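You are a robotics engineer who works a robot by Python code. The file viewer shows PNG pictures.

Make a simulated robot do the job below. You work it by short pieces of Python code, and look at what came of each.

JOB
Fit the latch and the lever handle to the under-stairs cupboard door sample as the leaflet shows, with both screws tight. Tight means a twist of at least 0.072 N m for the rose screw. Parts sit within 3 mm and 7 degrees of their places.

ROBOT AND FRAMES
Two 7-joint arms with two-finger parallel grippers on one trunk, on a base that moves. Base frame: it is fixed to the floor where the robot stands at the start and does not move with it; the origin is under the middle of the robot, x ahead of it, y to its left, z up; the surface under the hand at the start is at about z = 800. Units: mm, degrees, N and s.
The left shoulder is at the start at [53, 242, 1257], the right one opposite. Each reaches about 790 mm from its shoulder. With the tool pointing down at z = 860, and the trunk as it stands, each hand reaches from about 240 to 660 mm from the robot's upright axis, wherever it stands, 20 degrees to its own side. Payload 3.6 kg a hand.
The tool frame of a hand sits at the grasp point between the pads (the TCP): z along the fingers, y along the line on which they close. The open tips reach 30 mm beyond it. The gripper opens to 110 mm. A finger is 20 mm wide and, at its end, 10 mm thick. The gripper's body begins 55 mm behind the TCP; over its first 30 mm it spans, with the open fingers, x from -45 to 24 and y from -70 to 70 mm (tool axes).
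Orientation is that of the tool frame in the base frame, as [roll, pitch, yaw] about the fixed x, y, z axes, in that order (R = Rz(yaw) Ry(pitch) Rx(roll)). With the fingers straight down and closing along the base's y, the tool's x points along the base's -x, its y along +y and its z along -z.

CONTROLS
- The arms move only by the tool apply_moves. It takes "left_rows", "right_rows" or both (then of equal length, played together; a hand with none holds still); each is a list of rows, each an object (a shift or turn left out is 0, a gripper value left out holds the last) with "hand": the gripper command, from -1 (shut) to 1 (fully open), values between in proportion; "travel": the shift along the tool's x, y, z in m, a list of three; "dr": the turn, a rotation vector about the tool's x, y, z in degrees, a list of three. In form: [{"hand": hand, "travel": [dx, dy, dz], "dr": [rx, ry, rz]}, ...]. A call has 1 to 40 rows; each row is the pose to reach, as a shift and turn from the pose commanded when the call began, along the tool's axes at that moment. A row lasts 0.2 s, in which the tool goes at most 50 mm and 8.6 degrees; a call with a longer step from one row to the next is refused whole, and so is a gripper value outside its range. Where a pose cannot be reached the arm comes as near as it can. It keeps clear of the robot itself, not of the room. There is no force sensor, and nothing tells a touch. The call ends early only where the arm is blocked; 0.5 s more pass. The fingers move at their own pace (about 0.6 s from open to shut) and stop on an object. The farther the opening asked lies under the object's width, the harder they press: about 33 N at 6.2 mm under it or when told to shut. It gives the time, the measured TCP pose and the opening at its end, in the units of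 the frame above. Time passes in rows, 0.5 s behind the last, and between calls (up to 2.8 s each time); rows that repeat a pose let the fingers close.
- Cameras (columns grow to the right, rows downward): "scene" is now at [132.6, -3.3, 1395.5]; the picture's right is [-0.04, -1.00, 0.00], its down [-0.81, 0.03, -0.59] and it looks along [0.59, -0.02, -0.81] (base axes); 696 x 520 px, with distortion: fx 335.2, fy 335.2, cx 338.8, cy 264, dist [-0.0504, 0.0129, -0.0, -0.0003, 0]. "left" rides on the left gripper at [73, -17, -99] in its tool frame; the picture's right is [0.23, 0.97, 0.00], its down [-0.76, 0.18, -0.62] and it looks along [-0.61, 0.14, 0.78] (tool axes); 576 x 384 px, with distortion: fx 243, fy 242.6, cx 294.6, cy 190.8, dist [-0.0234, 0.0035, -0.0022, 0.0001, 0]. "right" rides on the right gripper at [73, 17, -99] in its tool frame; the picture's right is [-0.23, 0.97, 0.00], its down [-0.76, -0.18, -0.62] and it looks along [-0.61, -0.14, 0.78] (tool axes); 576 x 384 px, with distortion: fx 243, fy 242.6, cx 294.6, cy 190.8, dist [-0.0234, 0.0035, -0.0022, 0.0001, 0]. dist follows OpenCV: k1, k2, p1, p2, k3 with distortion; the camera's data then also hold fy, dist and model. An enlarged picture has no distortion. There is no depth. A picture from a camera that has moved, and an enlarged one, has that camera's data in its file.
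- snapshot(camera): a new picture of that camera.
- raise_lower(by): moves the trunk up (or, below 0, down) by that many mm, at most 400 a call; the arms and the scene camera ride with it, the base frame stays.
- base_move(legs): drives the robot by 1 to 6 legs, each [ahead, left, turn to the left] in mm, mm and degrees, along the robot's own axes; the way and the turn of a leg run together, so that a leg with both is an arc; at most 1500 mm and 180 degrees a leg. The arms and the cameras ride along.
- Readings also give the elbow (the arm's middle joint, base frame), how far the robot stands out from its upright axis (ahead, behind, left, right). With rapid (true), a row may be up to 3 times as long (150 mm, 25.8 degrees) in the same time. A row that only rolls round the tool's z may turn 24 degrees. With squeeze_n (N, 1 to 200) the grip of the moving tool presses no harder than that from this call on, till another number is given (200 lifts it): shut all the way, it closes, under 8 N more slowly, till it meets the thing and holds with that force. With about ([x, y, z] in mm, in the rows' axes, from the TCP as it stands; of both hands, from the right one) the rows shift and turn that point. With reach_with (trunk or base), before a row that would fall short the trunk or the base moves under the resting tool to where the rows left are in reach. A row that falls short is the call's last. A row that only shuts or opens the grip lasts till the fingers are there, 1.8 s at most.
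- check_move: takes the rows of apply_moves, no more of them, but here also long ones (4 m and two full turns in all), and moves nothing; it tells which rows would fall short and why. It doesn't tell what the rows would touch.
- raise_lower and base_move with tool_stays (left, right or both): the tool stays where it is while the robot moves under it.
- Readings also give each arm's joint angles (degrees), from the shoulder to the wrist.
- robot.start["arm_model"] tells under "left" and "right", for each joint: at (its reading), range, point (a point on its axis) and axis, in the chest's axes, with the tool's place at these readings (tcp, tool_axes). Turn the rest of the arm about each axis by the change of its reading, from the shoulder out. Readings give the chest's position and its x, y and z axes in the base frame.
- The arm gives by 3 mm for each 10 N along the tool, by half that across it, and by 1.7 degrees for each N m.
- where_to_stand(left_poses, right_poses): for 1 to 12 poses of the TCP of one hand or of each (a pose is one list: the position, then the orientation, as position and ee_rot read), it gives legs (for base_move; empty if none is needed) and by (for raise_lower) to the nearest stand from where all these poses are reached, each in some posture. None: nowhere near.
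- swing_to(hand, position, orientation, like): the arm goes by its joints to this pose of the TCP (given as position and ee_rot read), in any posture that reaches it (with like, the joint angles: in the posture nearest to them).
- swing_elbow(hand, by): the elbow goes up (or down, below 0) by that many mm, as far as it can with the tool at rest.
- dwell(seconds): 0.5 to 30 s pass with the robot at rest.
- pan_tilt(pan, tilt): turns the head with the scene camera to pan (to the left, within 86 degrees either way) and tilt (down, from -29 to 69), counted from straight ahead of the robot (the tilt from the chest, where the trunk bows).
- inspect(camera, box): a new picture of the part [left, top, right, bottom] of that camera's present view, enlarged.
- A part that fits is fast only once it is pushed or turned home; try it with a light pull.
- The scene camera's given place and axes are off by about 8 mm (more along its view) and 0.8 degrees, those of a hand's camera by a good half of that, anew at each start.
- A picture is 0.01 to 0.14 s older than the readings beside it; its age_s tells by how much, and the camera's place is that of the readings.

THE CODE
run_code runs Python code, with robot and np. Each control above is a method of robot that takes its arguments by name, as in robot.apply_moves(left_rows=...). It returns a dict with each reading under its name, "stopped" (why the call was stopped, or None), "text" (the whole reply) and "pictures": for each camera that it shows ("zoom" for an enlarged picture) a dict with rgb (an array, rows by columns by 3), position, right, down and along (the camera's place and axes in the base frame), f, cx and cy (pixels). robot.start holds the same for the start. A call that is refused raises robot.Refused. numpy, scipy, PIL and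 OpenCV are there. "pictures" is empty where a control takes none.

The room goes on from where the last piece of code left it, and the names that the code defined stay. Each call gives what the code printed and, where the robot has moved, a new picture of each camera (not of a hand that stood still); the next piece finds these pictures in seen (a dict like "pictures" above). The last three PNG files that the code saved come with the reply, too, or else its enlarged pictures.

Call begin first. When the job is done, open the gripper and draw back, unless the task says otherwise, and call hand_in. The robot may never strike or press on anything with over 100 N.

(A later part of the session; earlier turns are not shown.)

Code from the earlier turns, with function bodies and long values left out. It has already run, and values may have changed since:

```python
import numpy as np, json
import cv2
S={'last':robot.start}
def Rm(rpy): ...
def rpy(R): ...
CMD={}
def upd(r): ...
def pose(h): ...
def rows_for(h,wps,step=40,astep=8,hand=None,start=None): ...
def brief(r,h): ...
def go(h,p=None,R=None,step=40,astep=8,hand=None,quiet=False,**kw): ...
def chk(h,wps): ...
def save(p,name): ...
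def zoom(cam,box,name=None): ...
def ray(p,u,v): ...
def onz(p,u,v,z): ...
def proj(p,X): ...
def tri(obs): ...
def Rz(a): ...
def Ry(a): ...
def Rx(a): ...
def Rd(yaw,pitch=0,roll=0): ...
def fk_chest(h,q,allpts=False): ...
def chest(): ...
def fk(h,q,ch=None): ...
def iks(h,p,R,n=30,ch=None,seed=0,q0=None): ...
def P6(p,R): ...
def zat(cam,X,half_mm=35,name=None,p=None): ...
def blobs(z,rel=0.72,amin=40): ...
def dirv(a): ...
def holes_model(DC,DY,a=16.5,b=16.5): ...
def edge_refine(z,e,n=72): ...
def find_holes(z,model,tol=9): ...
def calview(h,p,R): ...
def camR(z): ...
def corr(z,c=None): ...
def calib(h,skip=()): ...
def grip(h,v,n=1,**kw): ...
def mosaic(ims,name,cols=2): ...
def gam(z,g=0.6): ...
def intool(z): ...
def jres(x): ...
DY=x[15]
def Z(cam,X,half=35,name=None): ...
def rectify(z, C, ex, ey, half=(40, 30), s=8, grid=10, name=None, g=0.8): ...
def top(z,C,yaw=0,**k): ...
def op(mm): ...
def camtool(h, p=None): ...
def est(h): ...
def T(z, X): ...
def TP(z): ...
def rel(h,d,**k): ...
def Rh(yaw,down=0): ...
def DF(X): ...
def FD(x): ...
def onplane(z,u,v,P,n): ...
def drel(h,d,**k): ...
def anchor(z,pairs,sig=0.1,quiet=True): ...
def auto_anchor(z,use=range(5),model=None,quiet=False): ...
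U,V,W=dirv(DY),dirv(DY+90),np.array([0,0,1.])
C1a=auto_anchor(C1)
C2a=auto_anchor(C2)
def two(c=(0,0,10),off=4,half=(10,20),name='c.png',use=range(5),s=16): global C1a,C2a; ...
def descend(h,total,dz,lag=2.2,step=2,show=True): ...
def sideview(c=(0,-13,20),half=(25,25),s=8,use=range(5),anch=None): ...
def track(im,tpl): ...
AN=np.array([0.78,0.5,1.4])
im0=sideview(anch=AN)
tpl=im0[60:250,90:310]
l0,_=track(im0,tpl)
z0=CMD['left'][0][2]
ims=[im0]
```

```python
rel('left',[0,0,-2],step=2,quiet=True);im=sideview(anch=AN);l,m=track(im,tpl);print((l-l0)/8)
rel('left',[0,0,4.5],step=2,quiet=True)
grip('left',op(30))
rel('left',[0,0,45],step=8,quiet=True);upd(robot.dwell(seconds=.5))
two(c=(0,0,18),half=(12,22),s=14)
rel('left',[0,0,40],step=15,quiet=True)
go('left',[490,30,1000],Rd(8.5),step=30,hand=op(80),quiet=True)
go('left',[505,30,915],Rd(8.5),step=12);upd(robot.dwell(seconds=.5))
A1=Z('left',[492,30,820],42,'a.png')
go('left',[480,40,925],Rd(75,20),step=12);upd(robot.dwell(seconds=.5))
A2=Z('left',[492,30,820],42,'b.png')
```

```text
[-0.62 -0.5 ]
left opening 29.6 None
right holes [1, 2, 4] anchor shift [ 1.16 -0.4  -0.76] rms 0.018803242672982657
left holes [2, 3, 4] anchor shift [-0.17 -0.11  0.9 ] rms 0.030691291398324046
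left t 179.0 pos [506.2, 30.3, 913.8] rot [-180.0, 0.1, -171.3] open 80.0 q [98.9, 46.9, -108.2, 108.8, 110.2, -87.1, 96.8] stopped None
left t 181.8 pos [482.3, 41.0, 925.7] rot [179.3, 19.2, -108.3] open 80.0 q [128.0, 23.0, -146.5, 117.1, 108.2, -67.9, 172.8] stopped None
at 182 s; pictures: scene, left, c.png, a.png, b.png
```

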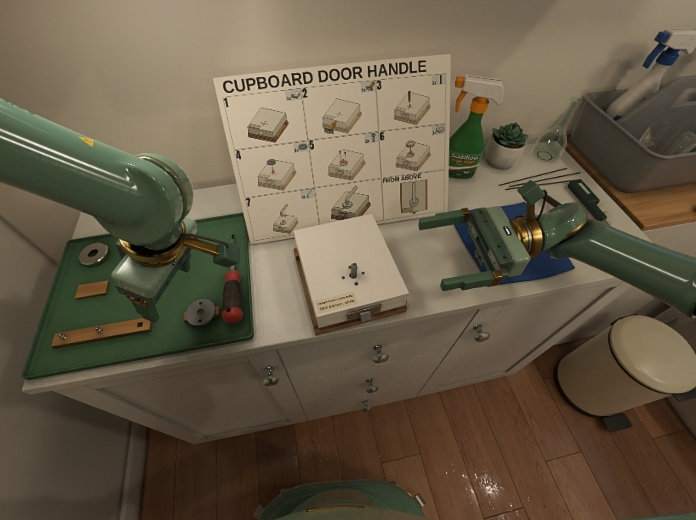

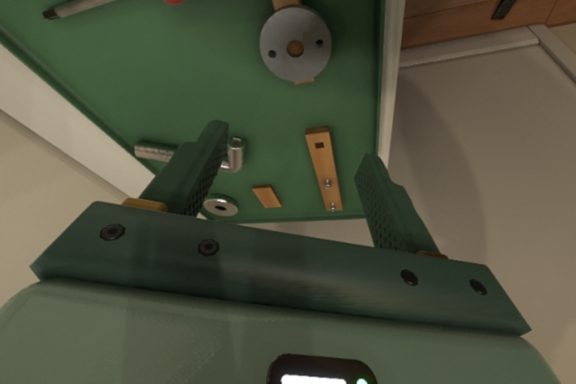

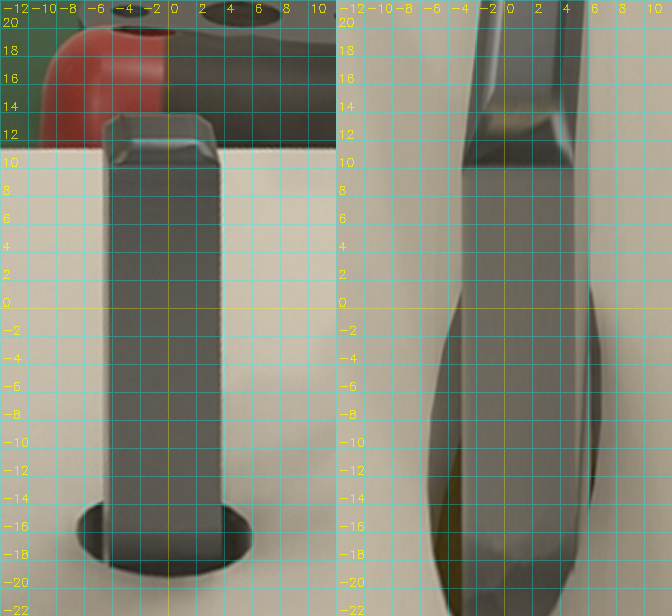

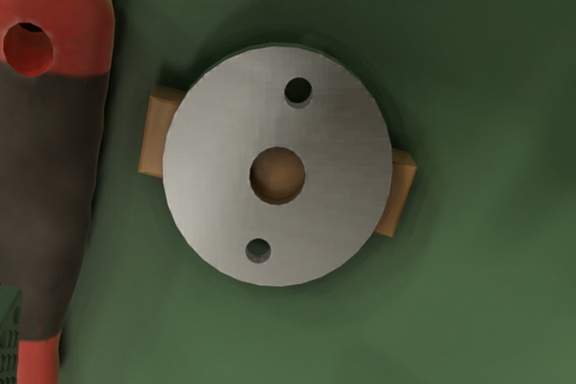

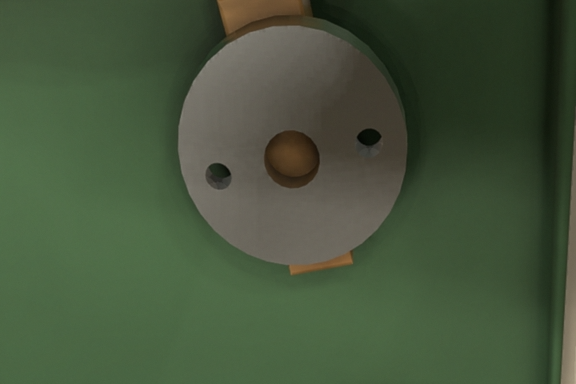

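```python
print([l for l in S['last']['text'].split('\n') if 'reach' in l])
_go=go
def go(h,p=None,R=None,**k):
    r=_go(h,p,R,**k)
    if 'out of reach' in r['text']:
        print('!!',[l for l in r['text'].split('\n') if 'reach' in l]);CMD[h]=pose(h)
    return r
CMD['left']=pose('left')
RC,e=tri([(A1,277,175.5),(A2,291.5,159)]);print(RC,e)
h1,e=tri([(A1,298,93),(A2,369,143)]);print(h1,e)
h2,e=tri([(A1,258,251),(A2,218.5,176)]);print(h2,e)
d=h2-h1;RY=np.degrees(np.arctan2(d[1],d[0]));print(RY,np.linalg.norm(d))
print('rest',tri([(A1,416,167),(A2,353,263)]),tri([(A1,392,237),(A2,291,274)]))
mosaic([top(A1,RC,RY,half=(34,30),s=8,grid=5),top(A2,RC,RY,half=(34,30),s=8,grid=5)],'a.png')
```

```text
[]
[489.67  26.44 821.22] [0.88, 0.88]
[472.84  24.01 821.85] [0.77, 0.77]
[506.4   28.77 821.74] [0.8, 0.8]
8.081184626633114 33.90085393944946
rest (array([477.47,  54.59, 816.89]), [0.78, 0.78]) (array([493.4 ,  57.09, 816.36]), [0.78, 0.78])
at 182 s; pictures: a.png
```

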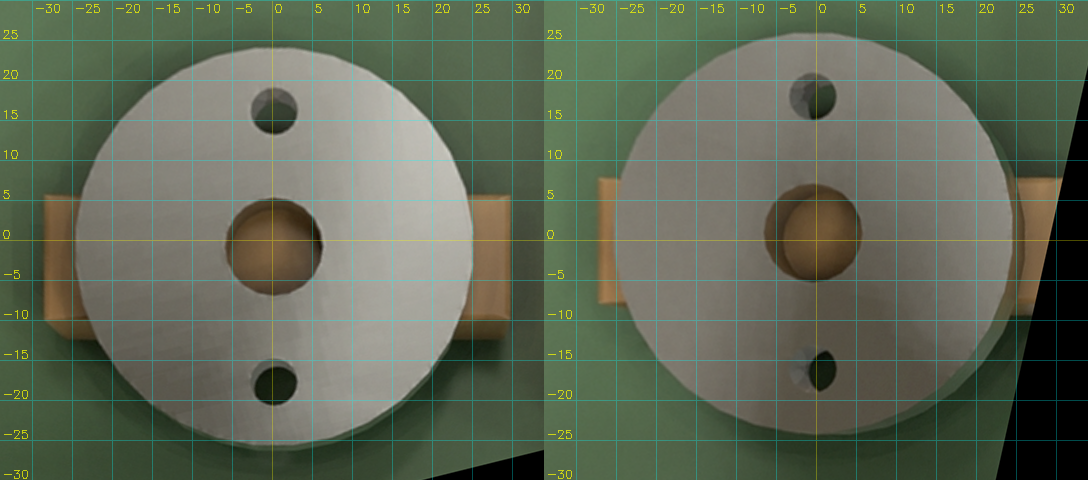

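```python
def sync(h):
    CMD[h]=est(h)
go('left',[490,26,930],Rd(8.3),step=15)
sync('left')
go('left',[RC[0],RC[1],900],Rd(-81.7),step=12,hand=op(64))
go('left',[RC[0],RC[1],858],step=6);upd(robot.dwell(seconds=.5))
B1=Z('left',RC,32,'a.png');tp,tR=TP(B1);print(tp,rpy(tR))
RC[2]=821.6
top(B1,RC,8.3,half=(34,30),s=10,grid=5,name='b.png');
```

```text
left t 184.6 pos [490.7, 25.6, 928.1] rot [-179.8, -0.2, -172.0] open 80.0 q [111.4, 44.9, -121.4, 113.4, 112.6, -78.1, 95.8] stopped None
left t 187.3 pos [491.6, 26.6, 899.9] rot [-179.8, 0.1, 98.2] open 64.0 q [99.3, 47.1, -111.1, 111.9, 107.6, -84.1, 8.1] stopped None
left t 189.1 pos [490.5, 27.9, 858.8] rot [-179.8, 0.1, 98.4] open 64.0 q [94.7, 45.5, -113.2, 108.6, 101.5, -78.7, 6.5] stopped None
[489.82  27.15 859.12] [-179.83    0.17   98.45]
at 190 s; pictures: scene, left, a.png, b.png
```

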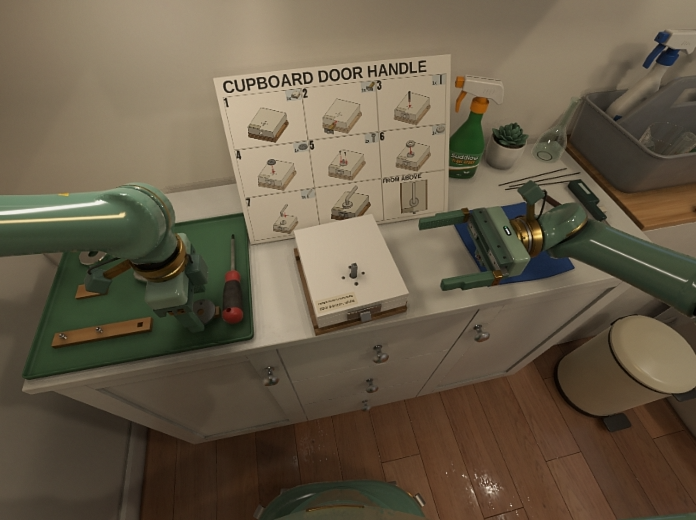

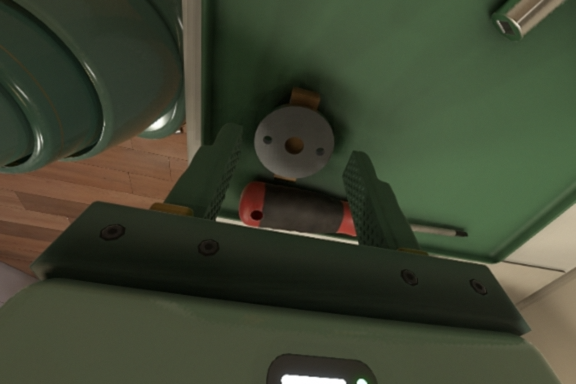

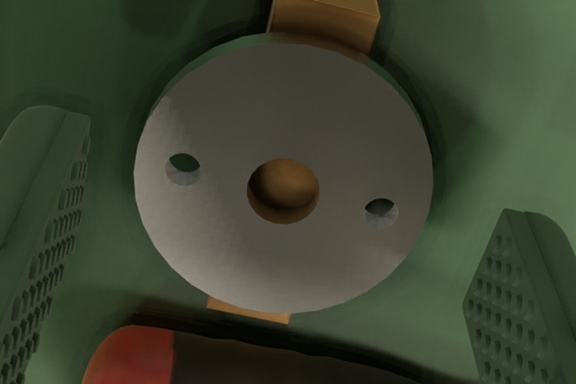

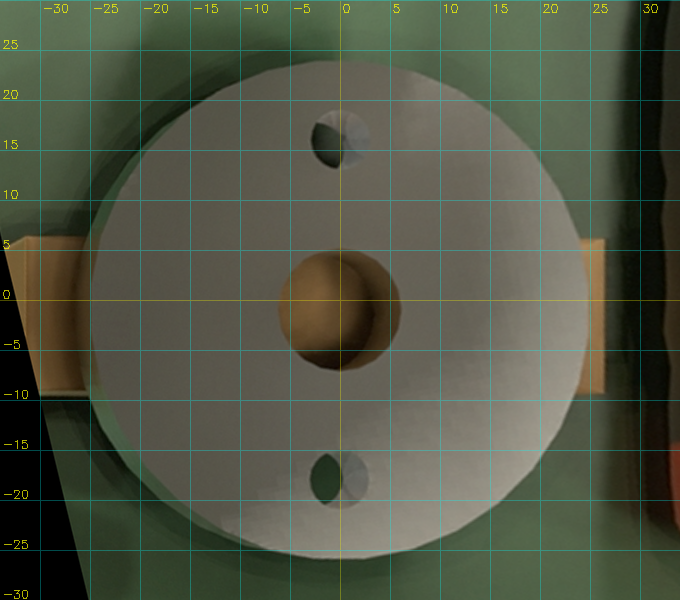

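```python
rel('left',[-1.1,-0.85,-13.5],step=3);upd(robot.dwell(seconds=.5))
B1=Z('left',RC,32);tp,tR=TP(B1);print(tp,rpy(tR))
grip('left',-1,squeeze_n=33);upd(robot.dwell(seconds=.5))
B2=Z('left',RC,32,'a.png');print(TP(B2)[0])
rel('left',[0,0,21],step=3)
rel('left',[0,0,110],step=15);upd(robot.dwell(seconds=.5))
tp,tR=pose('left');B3=Z('left',tp+tR@[0,0,24],32,'b.png');tp,tR=TP(B3)
rectify(B3,tp+tR@[0,0,24],-tR[:,1],-tR[:,0],half=(34,30),s=10,grid=5,name='c.png');
```

```text
left t 190.8 pos [488.1, 25.3, 845.4] rot [-179.8, 0.1, 98.4] open 64.0 q [92.8, 44.7, -113.3, 107.6, 99.5, -77.4, 6.5] stopped None
[488.07  26.27 844.46] [-179.75    0.14   98.44]
left opening 48.8 None
[487.51  26.15 845.6 ]
left t 194.7 pos [487.3, 25.5, 866.8] rot [-179.9, 0.1, 98.4] open 48.8 q [95.5, 45.7, -112.9, 110.0, 102.0, -79.7, 7.8] stopped None
left t 196.6 pos [488.6, 23.5, 978.4] rot [-180.0, 0.1, 98.4] open 48.8 q [110.2, 48.7, -109.7, 115.5, 120.1, -91.8, 10.9] stopped None
at 197 s; pictures: scene, left, a.png, b.png, c.png
```

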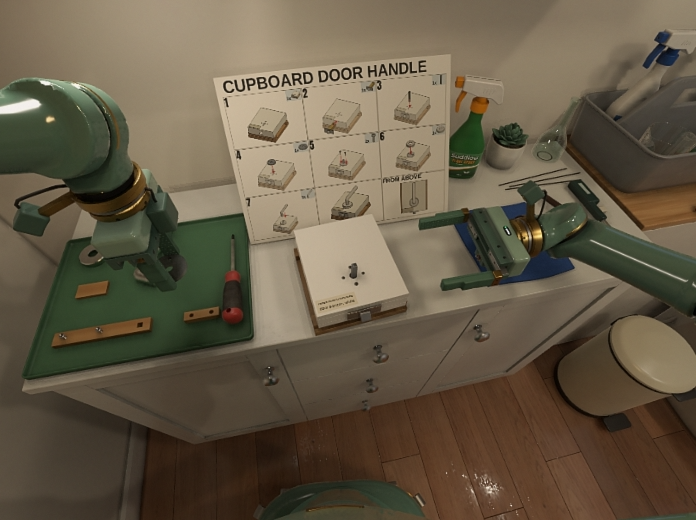

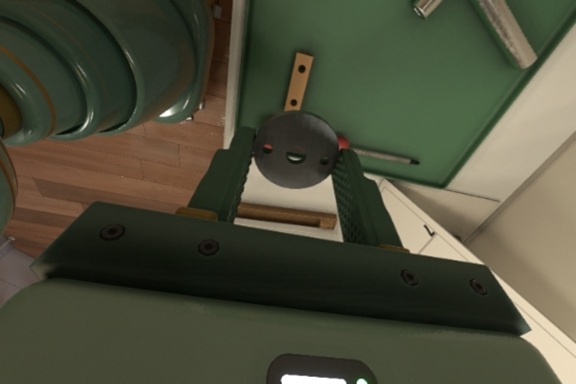

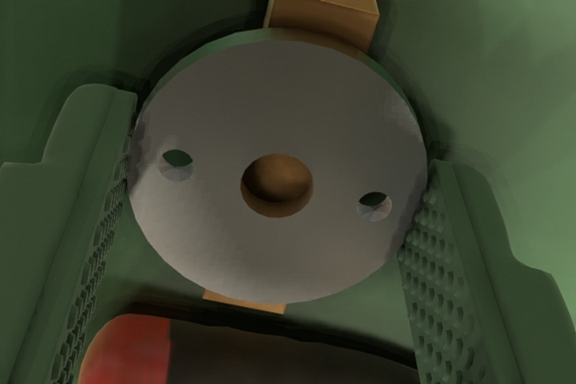

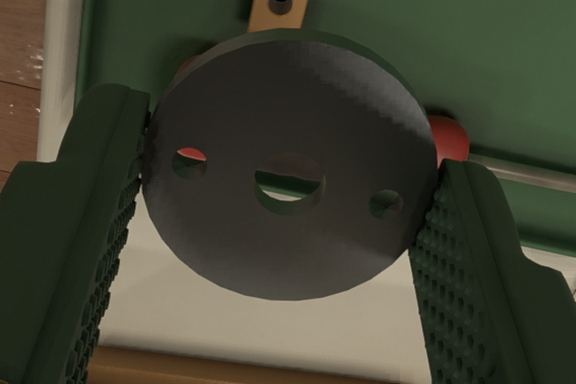

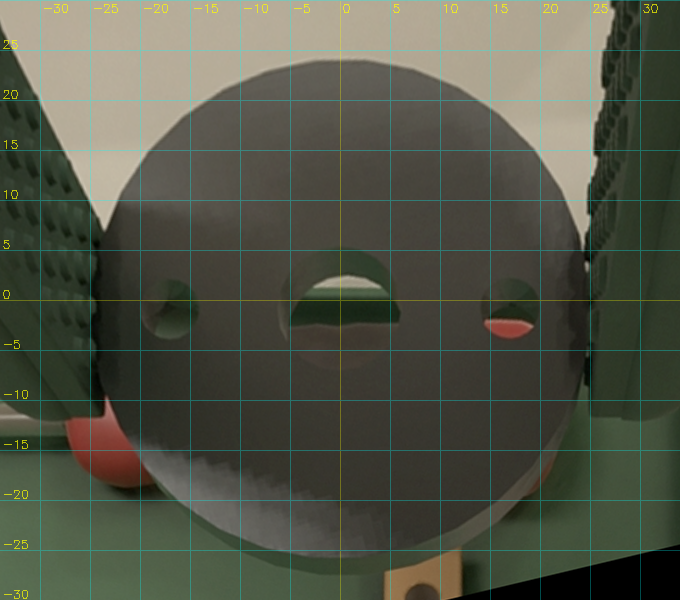

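```python
go('left',FD([0.9,0,115]),Rd(DY),step=25,quiet=True)
go('left',FD([0.9,0,70]),step=6);upd(robot.dwell(seconds=.5))
C1a=auto_anchor(Z('right',FD([0,0,20]),36,'a.png'));C2a=auto_anchor(Z('left',FD([0,0,15]),42,'b.png'))
tp,tR=TP(C2a);print(DF(tp),rpy(tR),'rose',DF(tp+tR@[0.9,0,24]))
rectify(C1a,FD([0,0,20]),U,W,half=(32,32),s=10,grid=5,name='c.png');
```

```text
left t 202.0 pos [515.5, -237.8, 940.6] rot [-179.9, 0.1, -167.5] open 48.8 q [113.1, -3.8, -121.8, 81.5, 132.3, -72.1, 107.8] stopped None
right holes [1, 2, 4] anchor shift [ 1.19 -0.15 -0.75] rms 0.021958095227382356
left holes [2] anchor shift [0.3  1.2  0.28] rms 0.008736294643683945
[ 0.49 -1.14 70.33] [-179.9     0.05 -167.54] rose [-0.39 -1.18 46.33]
at 203 s; pictures: scene, left, a.png, b.png, c.png
```

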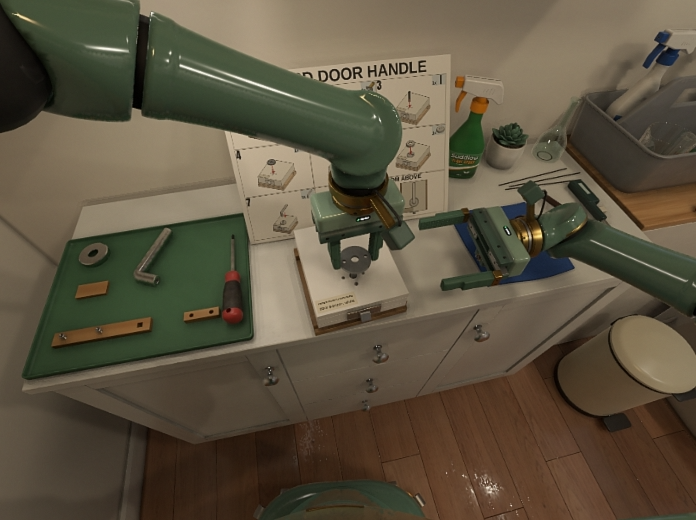

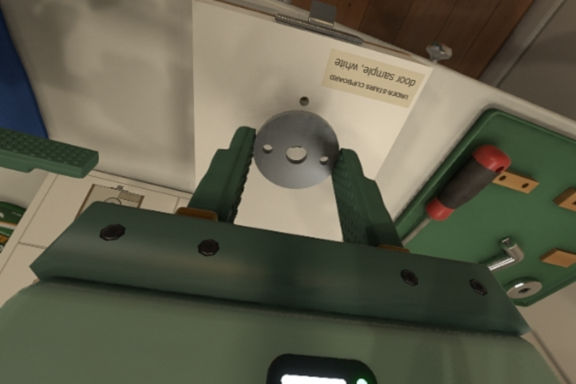

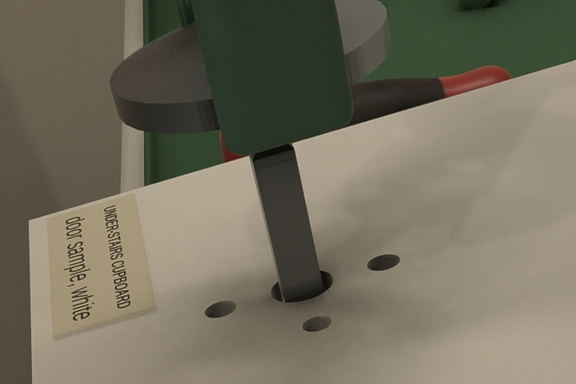

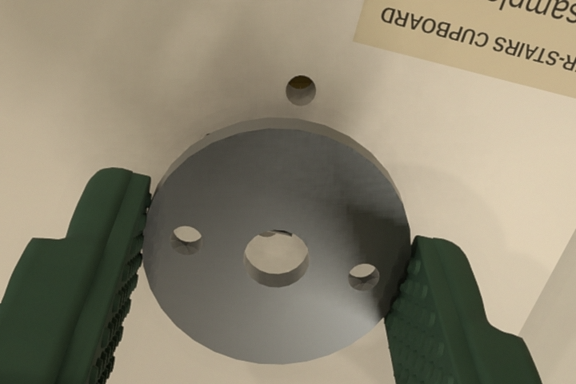

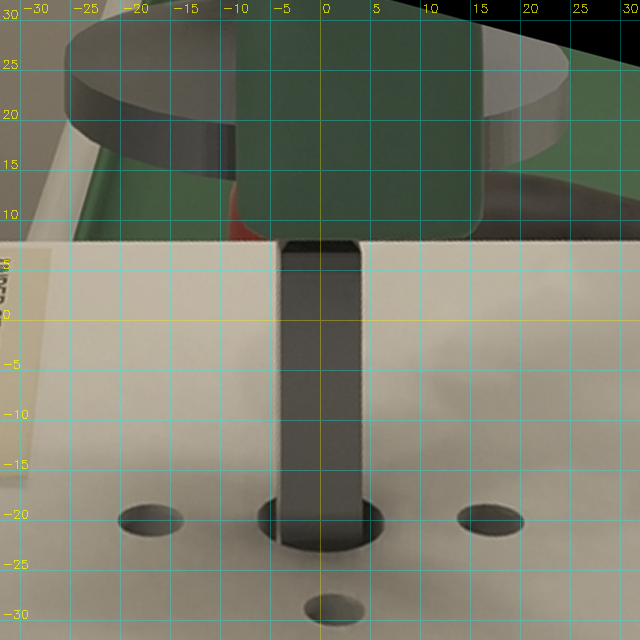

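```python
def rosechk():
    global C1a,C2a
    C1a=auto_anchor(Z('right',FD([0,0,16]),36));C2a=auto_anchor(Z('left',FD([0,0,12]),42,'b.png'))
    tp,tR=TP(C2a);c=DF(tp+tR@[0.9,0,24]);print(DF(tp),rpy(tR),'rose',c)
    rectify(C1a,FD([0,0,15]),U,W,half=(32,28),s=10,grid=5,name='c.png');return c
drel('left',[0.1,0.8,-8],step=2,quiet=True);upd(robot.dwell(seconds=.5));rosechk()
```

```text
right holes [1, 2] anchor shift [ 1.08 -0.21 -0.71] rms 0.013903637297704658
left holes [2] anchor shift [ 0.13 -0.41 -0.03] rms 0.00303066818759769
[ 1.16  0.66 60.98] [-179.92   -0.07 -167.44] rose [ 0.23  0.62 36.98]
at 204 s; pictures: scene, left, b.png, c.png
```

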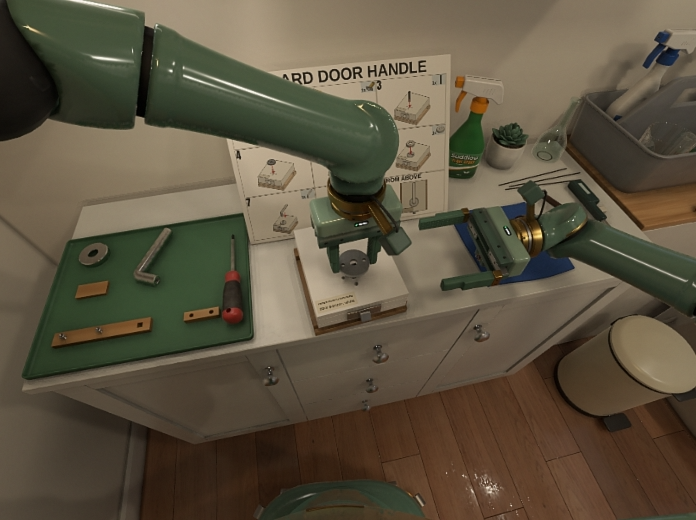

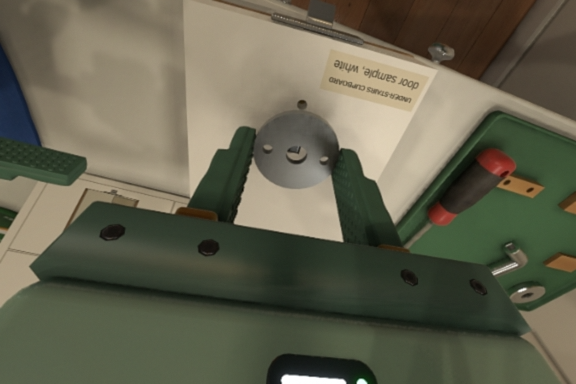

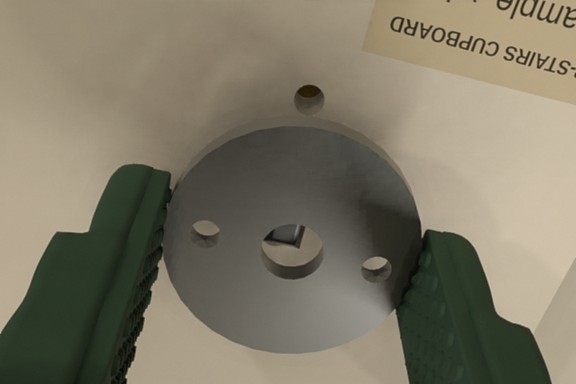

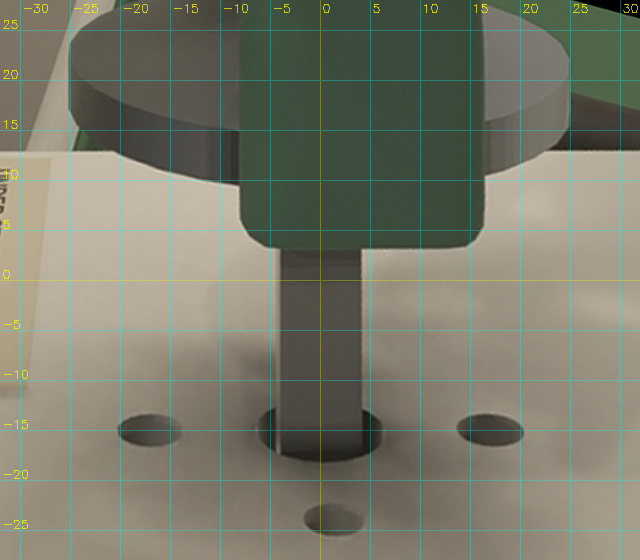

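```python
drel('left',[0,-0.7,-1],step=1,quiet=True)
drel('left',[0,0,-10],step=1.5,quiet=True);upd(robot.dwell(seconds=.5));rosechk()
```

```text
right holes [2] anchor shift [ 1.24 -0.09 -0.72] rms 0.010119555996015233
left holes [] NO ANCHOR
[ 1.1  -0.96 51.93] [-179.91    0.11 -167.48] rose [ 0.24 -1.   27.93]
at 207 s; pictures: scene, left, b.png, c.png
```

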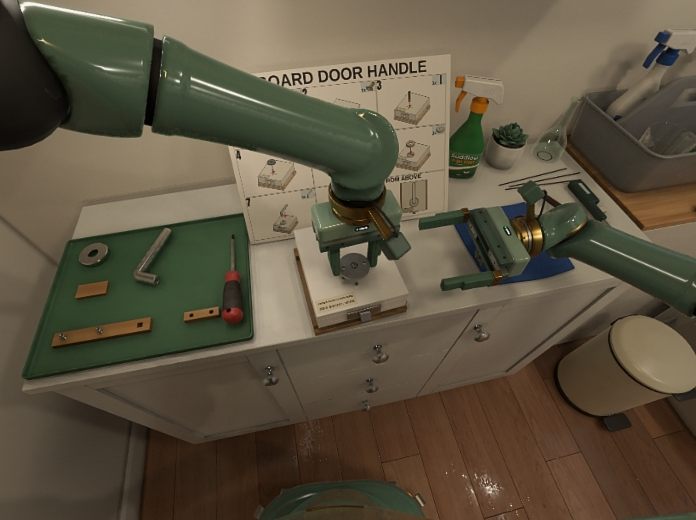

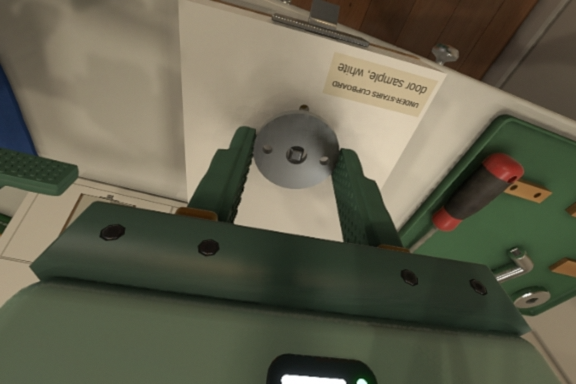

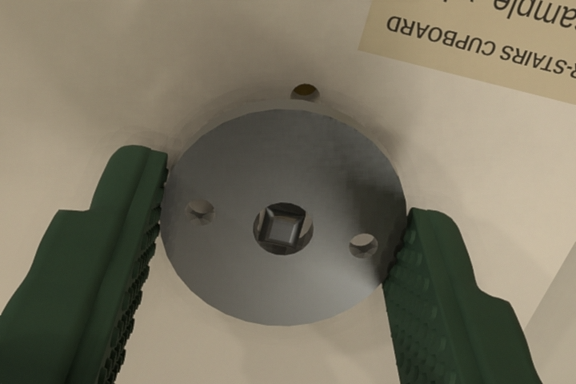

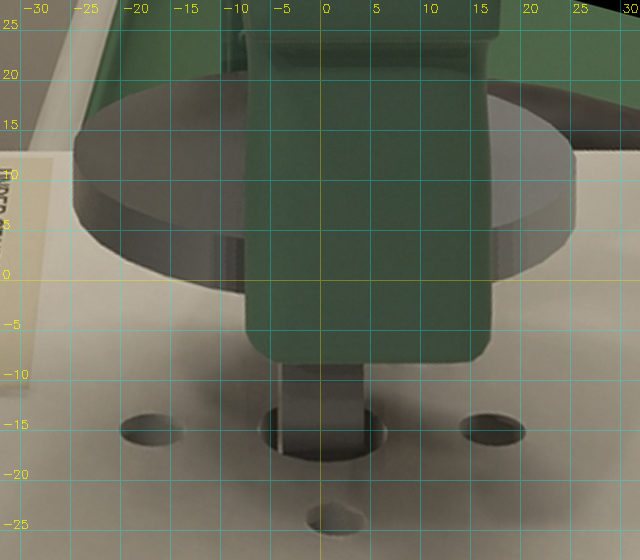

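```python
AN=np.array([1.2,-0.1,-0.72])
def sv(c=(0,0,12),half=(32,25),s=8):
    z=Z('right',FD(c),36);z=dict(z);z['position']=z['position']+AN
    return rectify(z,FD(c),U,W,half=half,s=s,grid=0),z
drel('left',[0,0,-12],step=1.5,quiet=True)
im0,_=sv();tpl=im0[120:300,190:400];l0,_=track(im0,tpl);z0=CMD['left'][0][2];ims=[im0];print(DF(CMD['left'][0]),DF(pose('left')[0]))
for i in range(8):
    rel('left',[0,0,-2],step=1,quiet=True);im,z=sv();l,m=track(im,tpl);moved=(l-l0)[1]/8/1.15;ims.append(im)
    print(DF(CMD['left'][0]),DF(pose('left')[0]),'cmd',z0-CMD['left'][0][2],'moved',round(moved,1),round(m,2))
    if z0-CMD['left'][0][2]-moved>3: break
rectify(z,FD([0,0,10]),U,W,half=(32,25),s=10,grid=5,name='a.png');Z('left',FD([0,0,5]),34,'b.png');
```

```text
[ 1.   0.1 39. ] [ 1.48 -0.61 38.57]
[ 1.   0.1 37. ] [ 1.66  0.17 38.07] cmd 2.0 moved 1.3 0.98
[ 1.   0.1 35. ] [ 1.5   1.33 35.67] cmd 4.0 moved 3.3 0.97
[ 1.   0.1 33. ] [ 0.51  1.04 33.57] cmd 6.0 moved 5.0 0.95
[ 1.   0.1 31. ] [ 1.54 -0.82 31.77] cmd 8.0 moved 7.1 0.94
[ 1.   0.1 29. ] [ 0.31  0.57 30.17] cmd 10.0 moved 8.6 0.93
[ 1.   0.1 27. ] [ 0.19  0.49 30.07] cmd 12.0 moved 8.8 0.93
at 214 s; pictures: scene, left, a.png, b.png
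```

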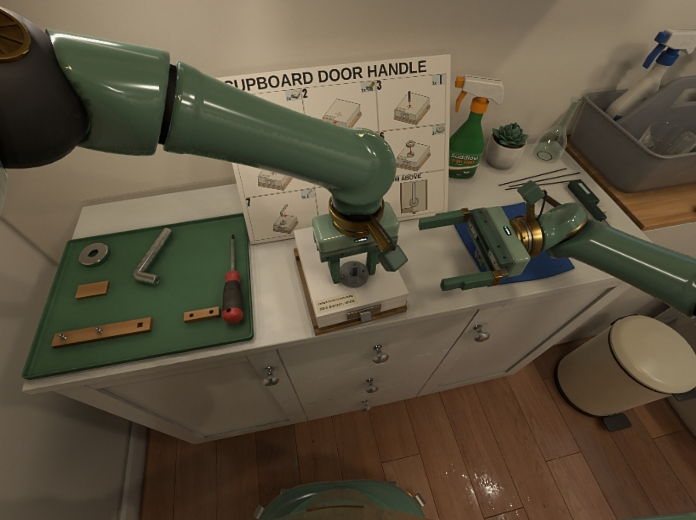

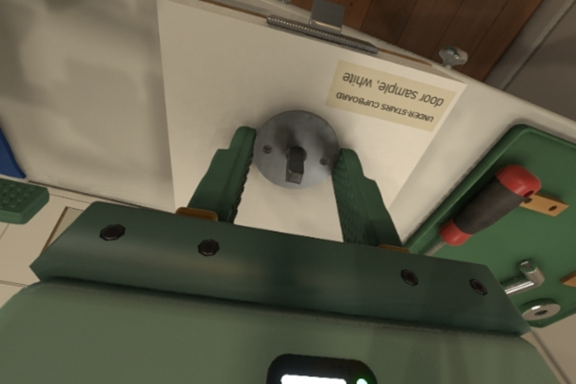

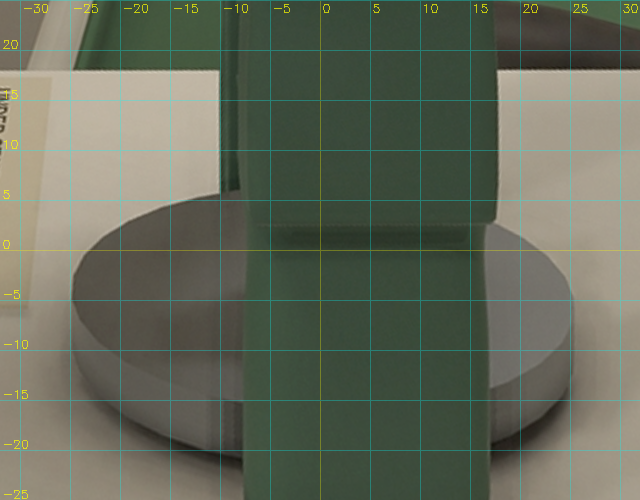

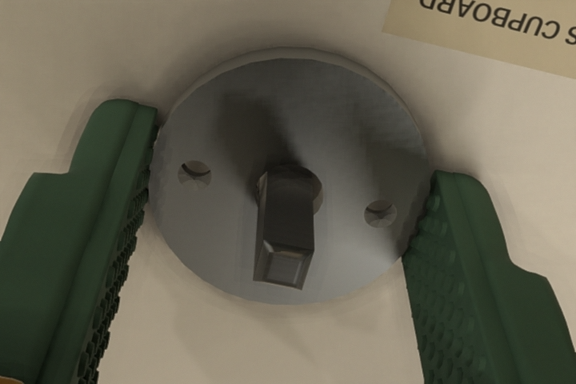

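```python
rel('left',[0,0,2.5],step=1.5,quiet=True)
grip('left',op(60))
rel('left',[0,0,14],step=4,quiet=True);upd(robot.dwell(seconds=.5))
im,z=sv();a=rectify(z,FD([0,0,5]),U,W,half=(30,20),s=10,grid=5)
grip('left',op(24))
go('left',FD([0.5,0,36]),step=3,quiet=True)
print(descend('left',7.5,1.5,lag=5.5,step=1.5))
rel('left',[0,0,12],step=4,quiet=True);grip('left',op(70));rel('left',[0,0,30],step=8,quiet=True);upd(robot.dwell(seconds=.5))
im,z=sv();b=rectify(z,FD([0,0,5]),U,W,half=(30,20),s=10,grid=5);mosaic([a,b],'a.png');save(z,'c.png')
E1=Z('left',FD([0,0,5]),34,'b.png')
```

```text
left opening 59.9 None
left opening 24.1 None
cmd [ 0.5 -0.  34.5] meas [ 0.56 -0.61 34.77] lag -0.7 open 24.1
cmd [ 0.5 -0.  33. ] meas [ 0.37 -0.57 34.77] lag 0.8 open 23.9
cmd [ 0.5 -0.  31.5] meas [ 0.37 -0.57 34.77] lag 2.3 open 23.8
cmd [ 0.5 -0.  30. ] meas [ 0.37 -0.57 34.77] lag 3.8 open 23.8
cmd [ 0.5 -0.  28.5] meas [ 0.37 -0.57 34.77] lag 5.3 open 23.8
False
left opening 70.0 None
at 224 s; pictures: scene, left, a.png, c.png, b.png
```

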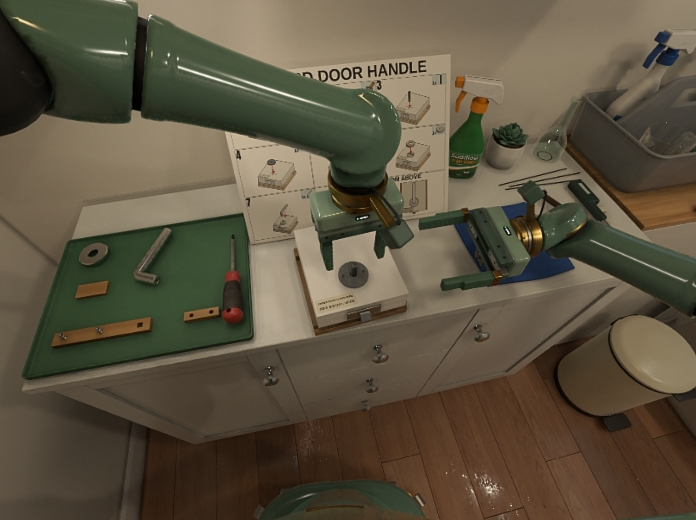

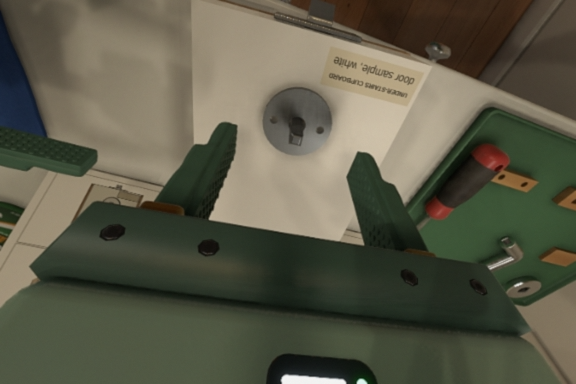

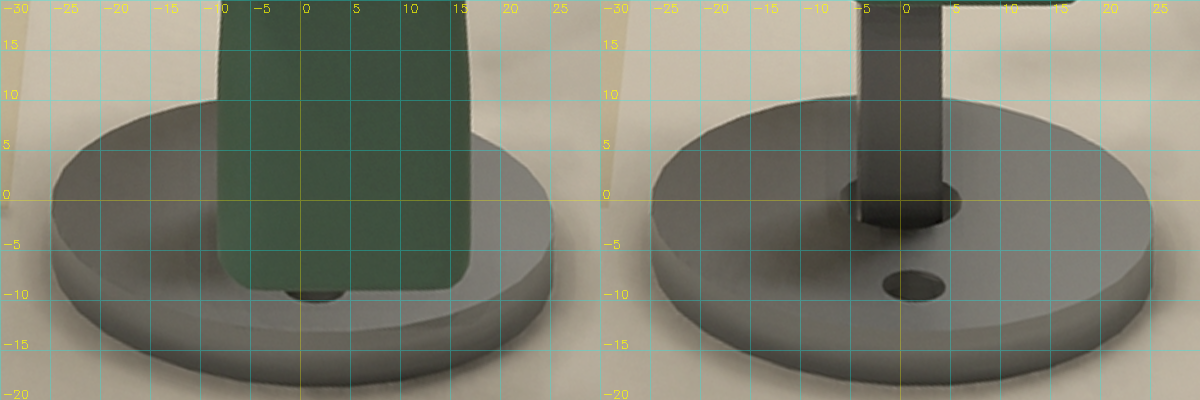

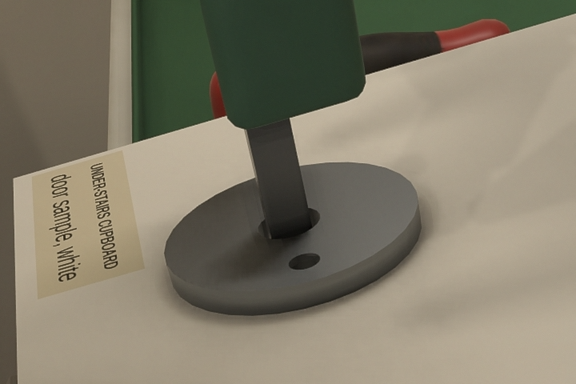

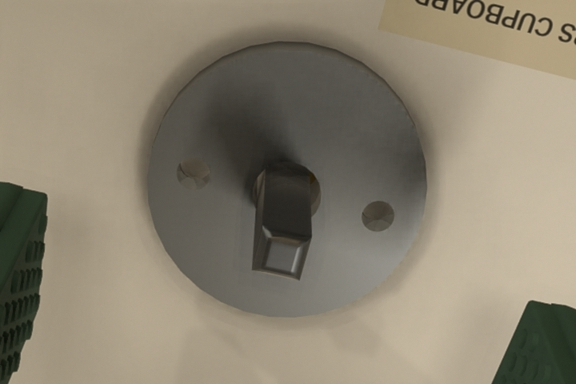

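```python
rel('left',[0,0,50],step=15,quiet=True)
go('left',[470,190,990],Rd(8.5),step=30,quiet=True)
go('left',[440,215,890],Rd(8.5,25),step=12,hand=op(100));upd(robot.dwell(seconds=.5))
S1=np.array([465,194,830.]);S2=np.array([456,253,830.])
A1=Z('left',S1,14);A1b=Z('left',S2,14)
go('left',[465,215,900],Rd(-81.5),step=12,hand=op(40));upd(robot.dwell(seconds=.5))
A2=Z('left',S1,14);A2b=Z('left',S2,14)
mosaic([A1,A1b,A2,A2b],'a.png')
```

```text
left t 231.2 pos [437.3, 214.8, 891.4] rot [180.0, 25.1, -171.2] open 100.1 q [109.6, 89.9, -130.0, 129.5, 64.2, -64.2, 81.3] stopped None
left t 234.5 pos [463.7, 215.3, 900.4] rot [-179.8, 0.0, 98.6] open 39.8 q [108.0, 74.6, -120.8, 109.9, 108.7, -81.9, -22.6] stopped None
at 235 s; pictures: scene, left, a.png
```

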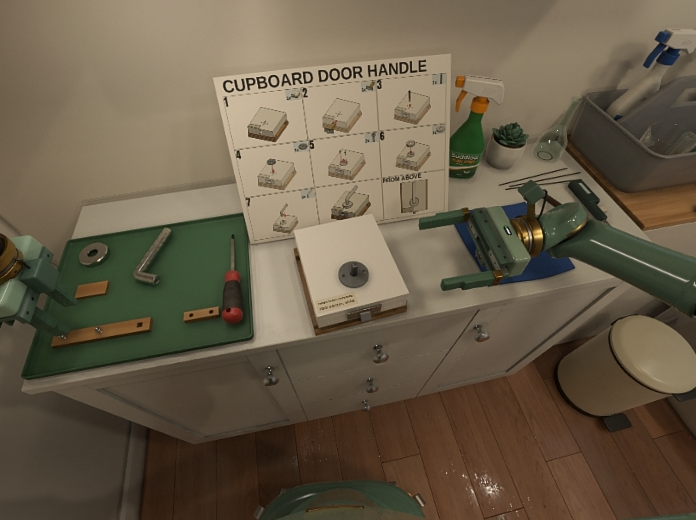

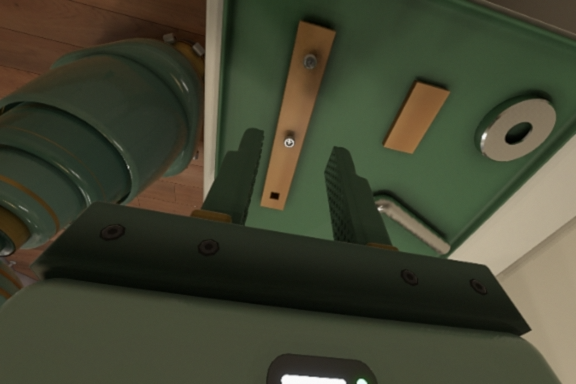

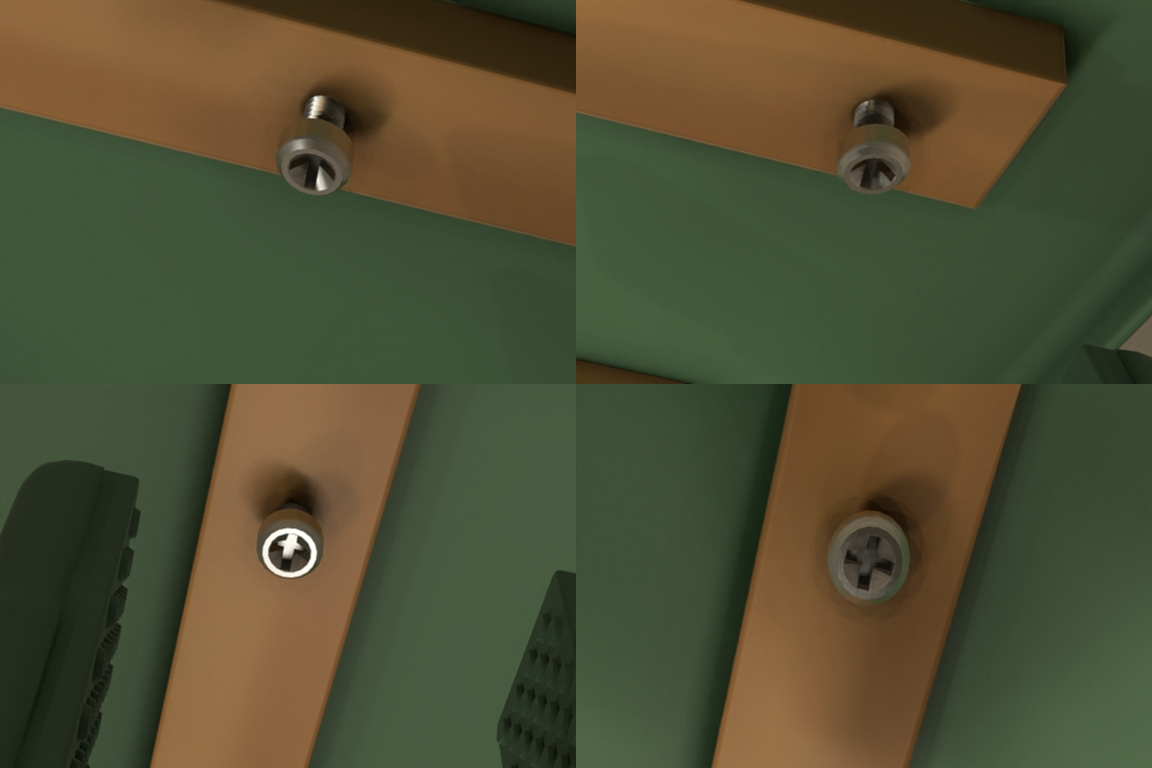

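```python
S1,e=tri([(A1,314,172.5),(A2,289.5,168.5)]);print(S1,e)
S2,e=tri([(A1b,297,173),(A2b,293.5,179)]);print(S2,e)
a=dirv(98.5)
mosaic([top(A2,S1,8.5,half=(8,8),s=28,grid=2),top(A2b,S2,8.5,half=(8,8),s=28,grid=2),rectify(A1,S1,-a,W,half=(8,8),s=28,grid=2),rectify(A1,S1-[0,0,12],-a,W,half=(8,8),s=28,grid=2)],'a.png')
```

```text
[464.14 196.06 826.73] [0.35, 0.35]
[455.97 254.33 826.53] [0.33, 0.33]
at 235 s; pictures: a.png
```

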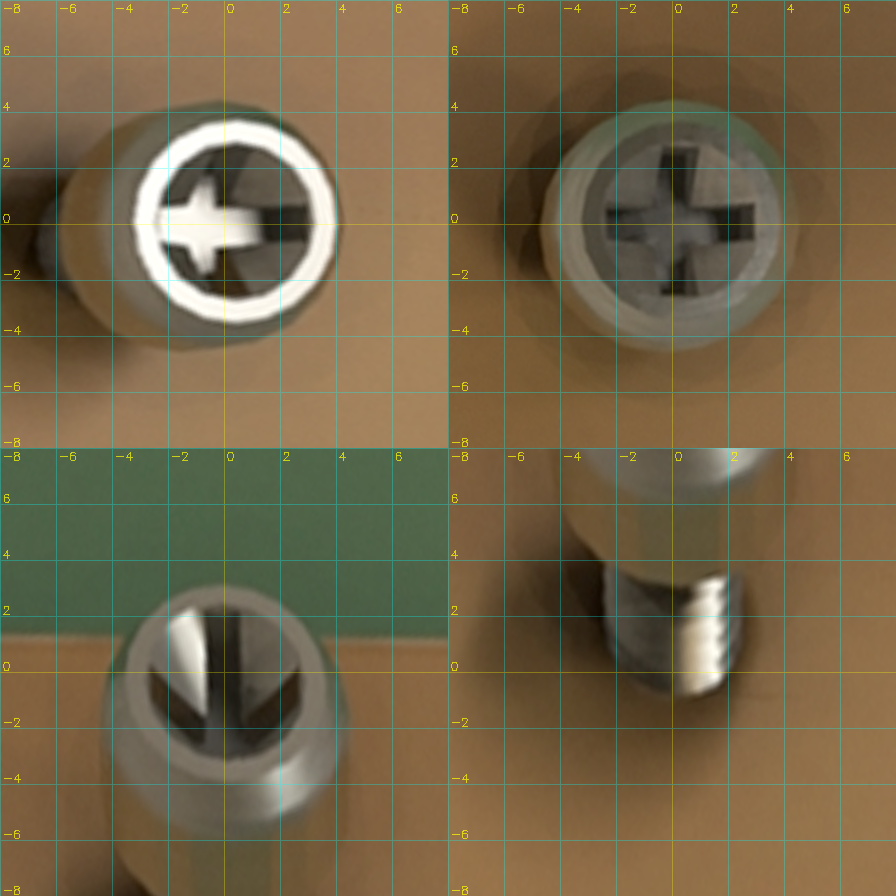

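```python
go('right',FD([0,0,40])-dirv(DY+52)*165,Rh(DY+52,8),step=15,astep=4)
go('left',[S1[0],S1[1],880],Rd(-81.5),step=8,hand=op(22),quiet=True)
go('left',[S1[0],S1[1],854],step=4);upd(robot.dwell(seconds=.5))
B1=Z('left',S1,12,'a.png');tp,tR=TP(B1);print(tp,rpy(tR))
top(B1,S1,8.5,half=(16,16),s=20,grid=2,name='b.png');
```

```text
right t 237.0 pos [442.8, -384.8, 911.4] rot [179.4, -81.9, 65.2] open 109.8 q [18.0, 69.9, -50.0, 115.1, -10.4, 28.9, -137.7] stopped None
left t 239.9 pos [463.0, 194.5, 855.2] rot [-179.8, 0.2, 98.8] open 21.9 q [100.7, 69.9, -121.6, 108.3, 101.7, -73.3, -20.6] stopped None
[461.35 194.55 855.57] [-179.76    0.07   98.75]
at 240 s; pictures: scene, right, left, a.png, b.png
```

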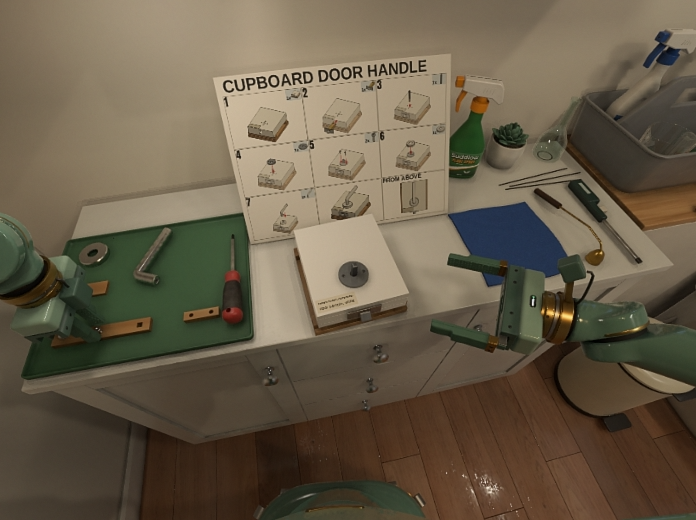

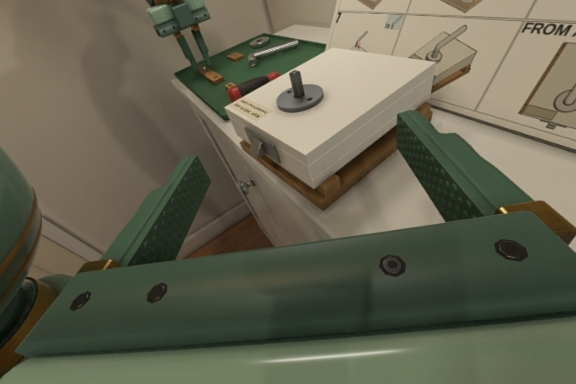

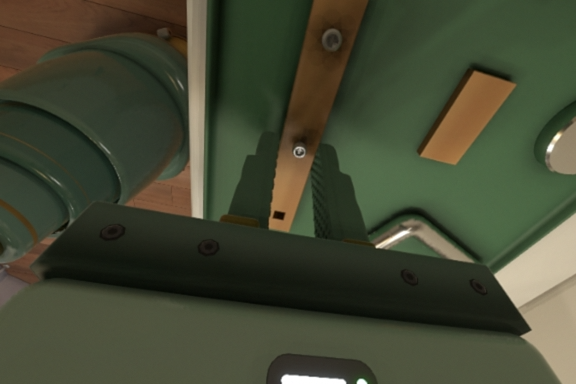

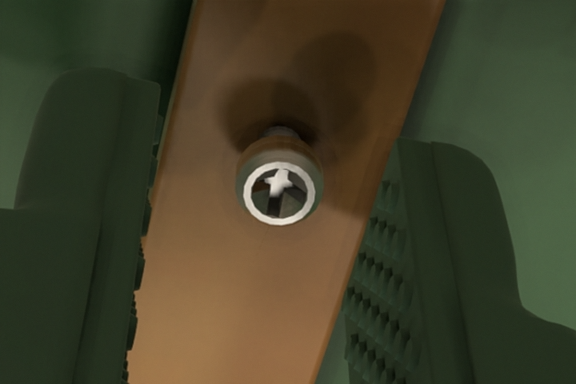

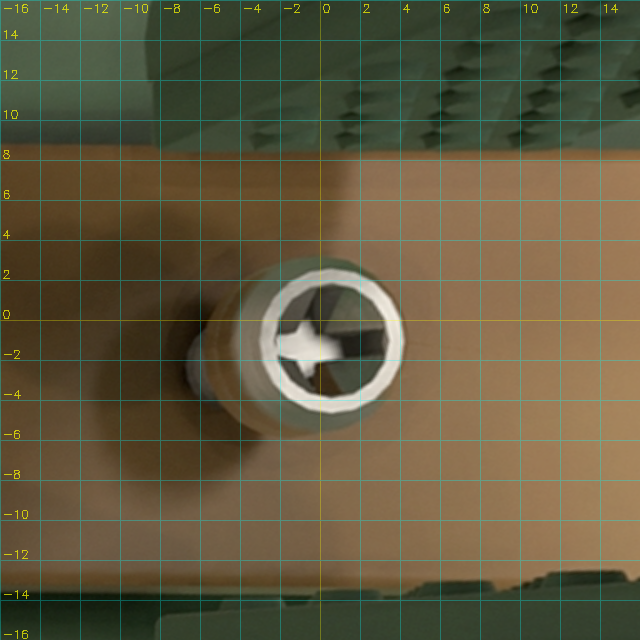

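```python
def tview(cam,c=(0,0,24),half=(16,16),s=20,grid=2,hm=14,g=0.7):
    tp,tR=pose(cam);z=Z(cam,tp+tR@np.array(c,float),hm);tp,tR=TP(z)
    return rectify(z,tp+tR@np.array(c,float),-tR[:,1],-tR[:,0],half=half,s=s,grid=grid,g=g),z
rel('left',[1.8,0.8,-6.2],step=2,quiet=True);upd(robot.dwell(seconds=.5))
a,z=tview('left',(0,0,22.5));print(TP(z)[0],pose('left')[0]);save(a,'a.png')
Z('right',S1,30,'b.png');
```

```text
[462.75 197.3  847.69] [462.1 195.3 847. ]
at 242 s; pictures: scene, left, a.png, b.png
```

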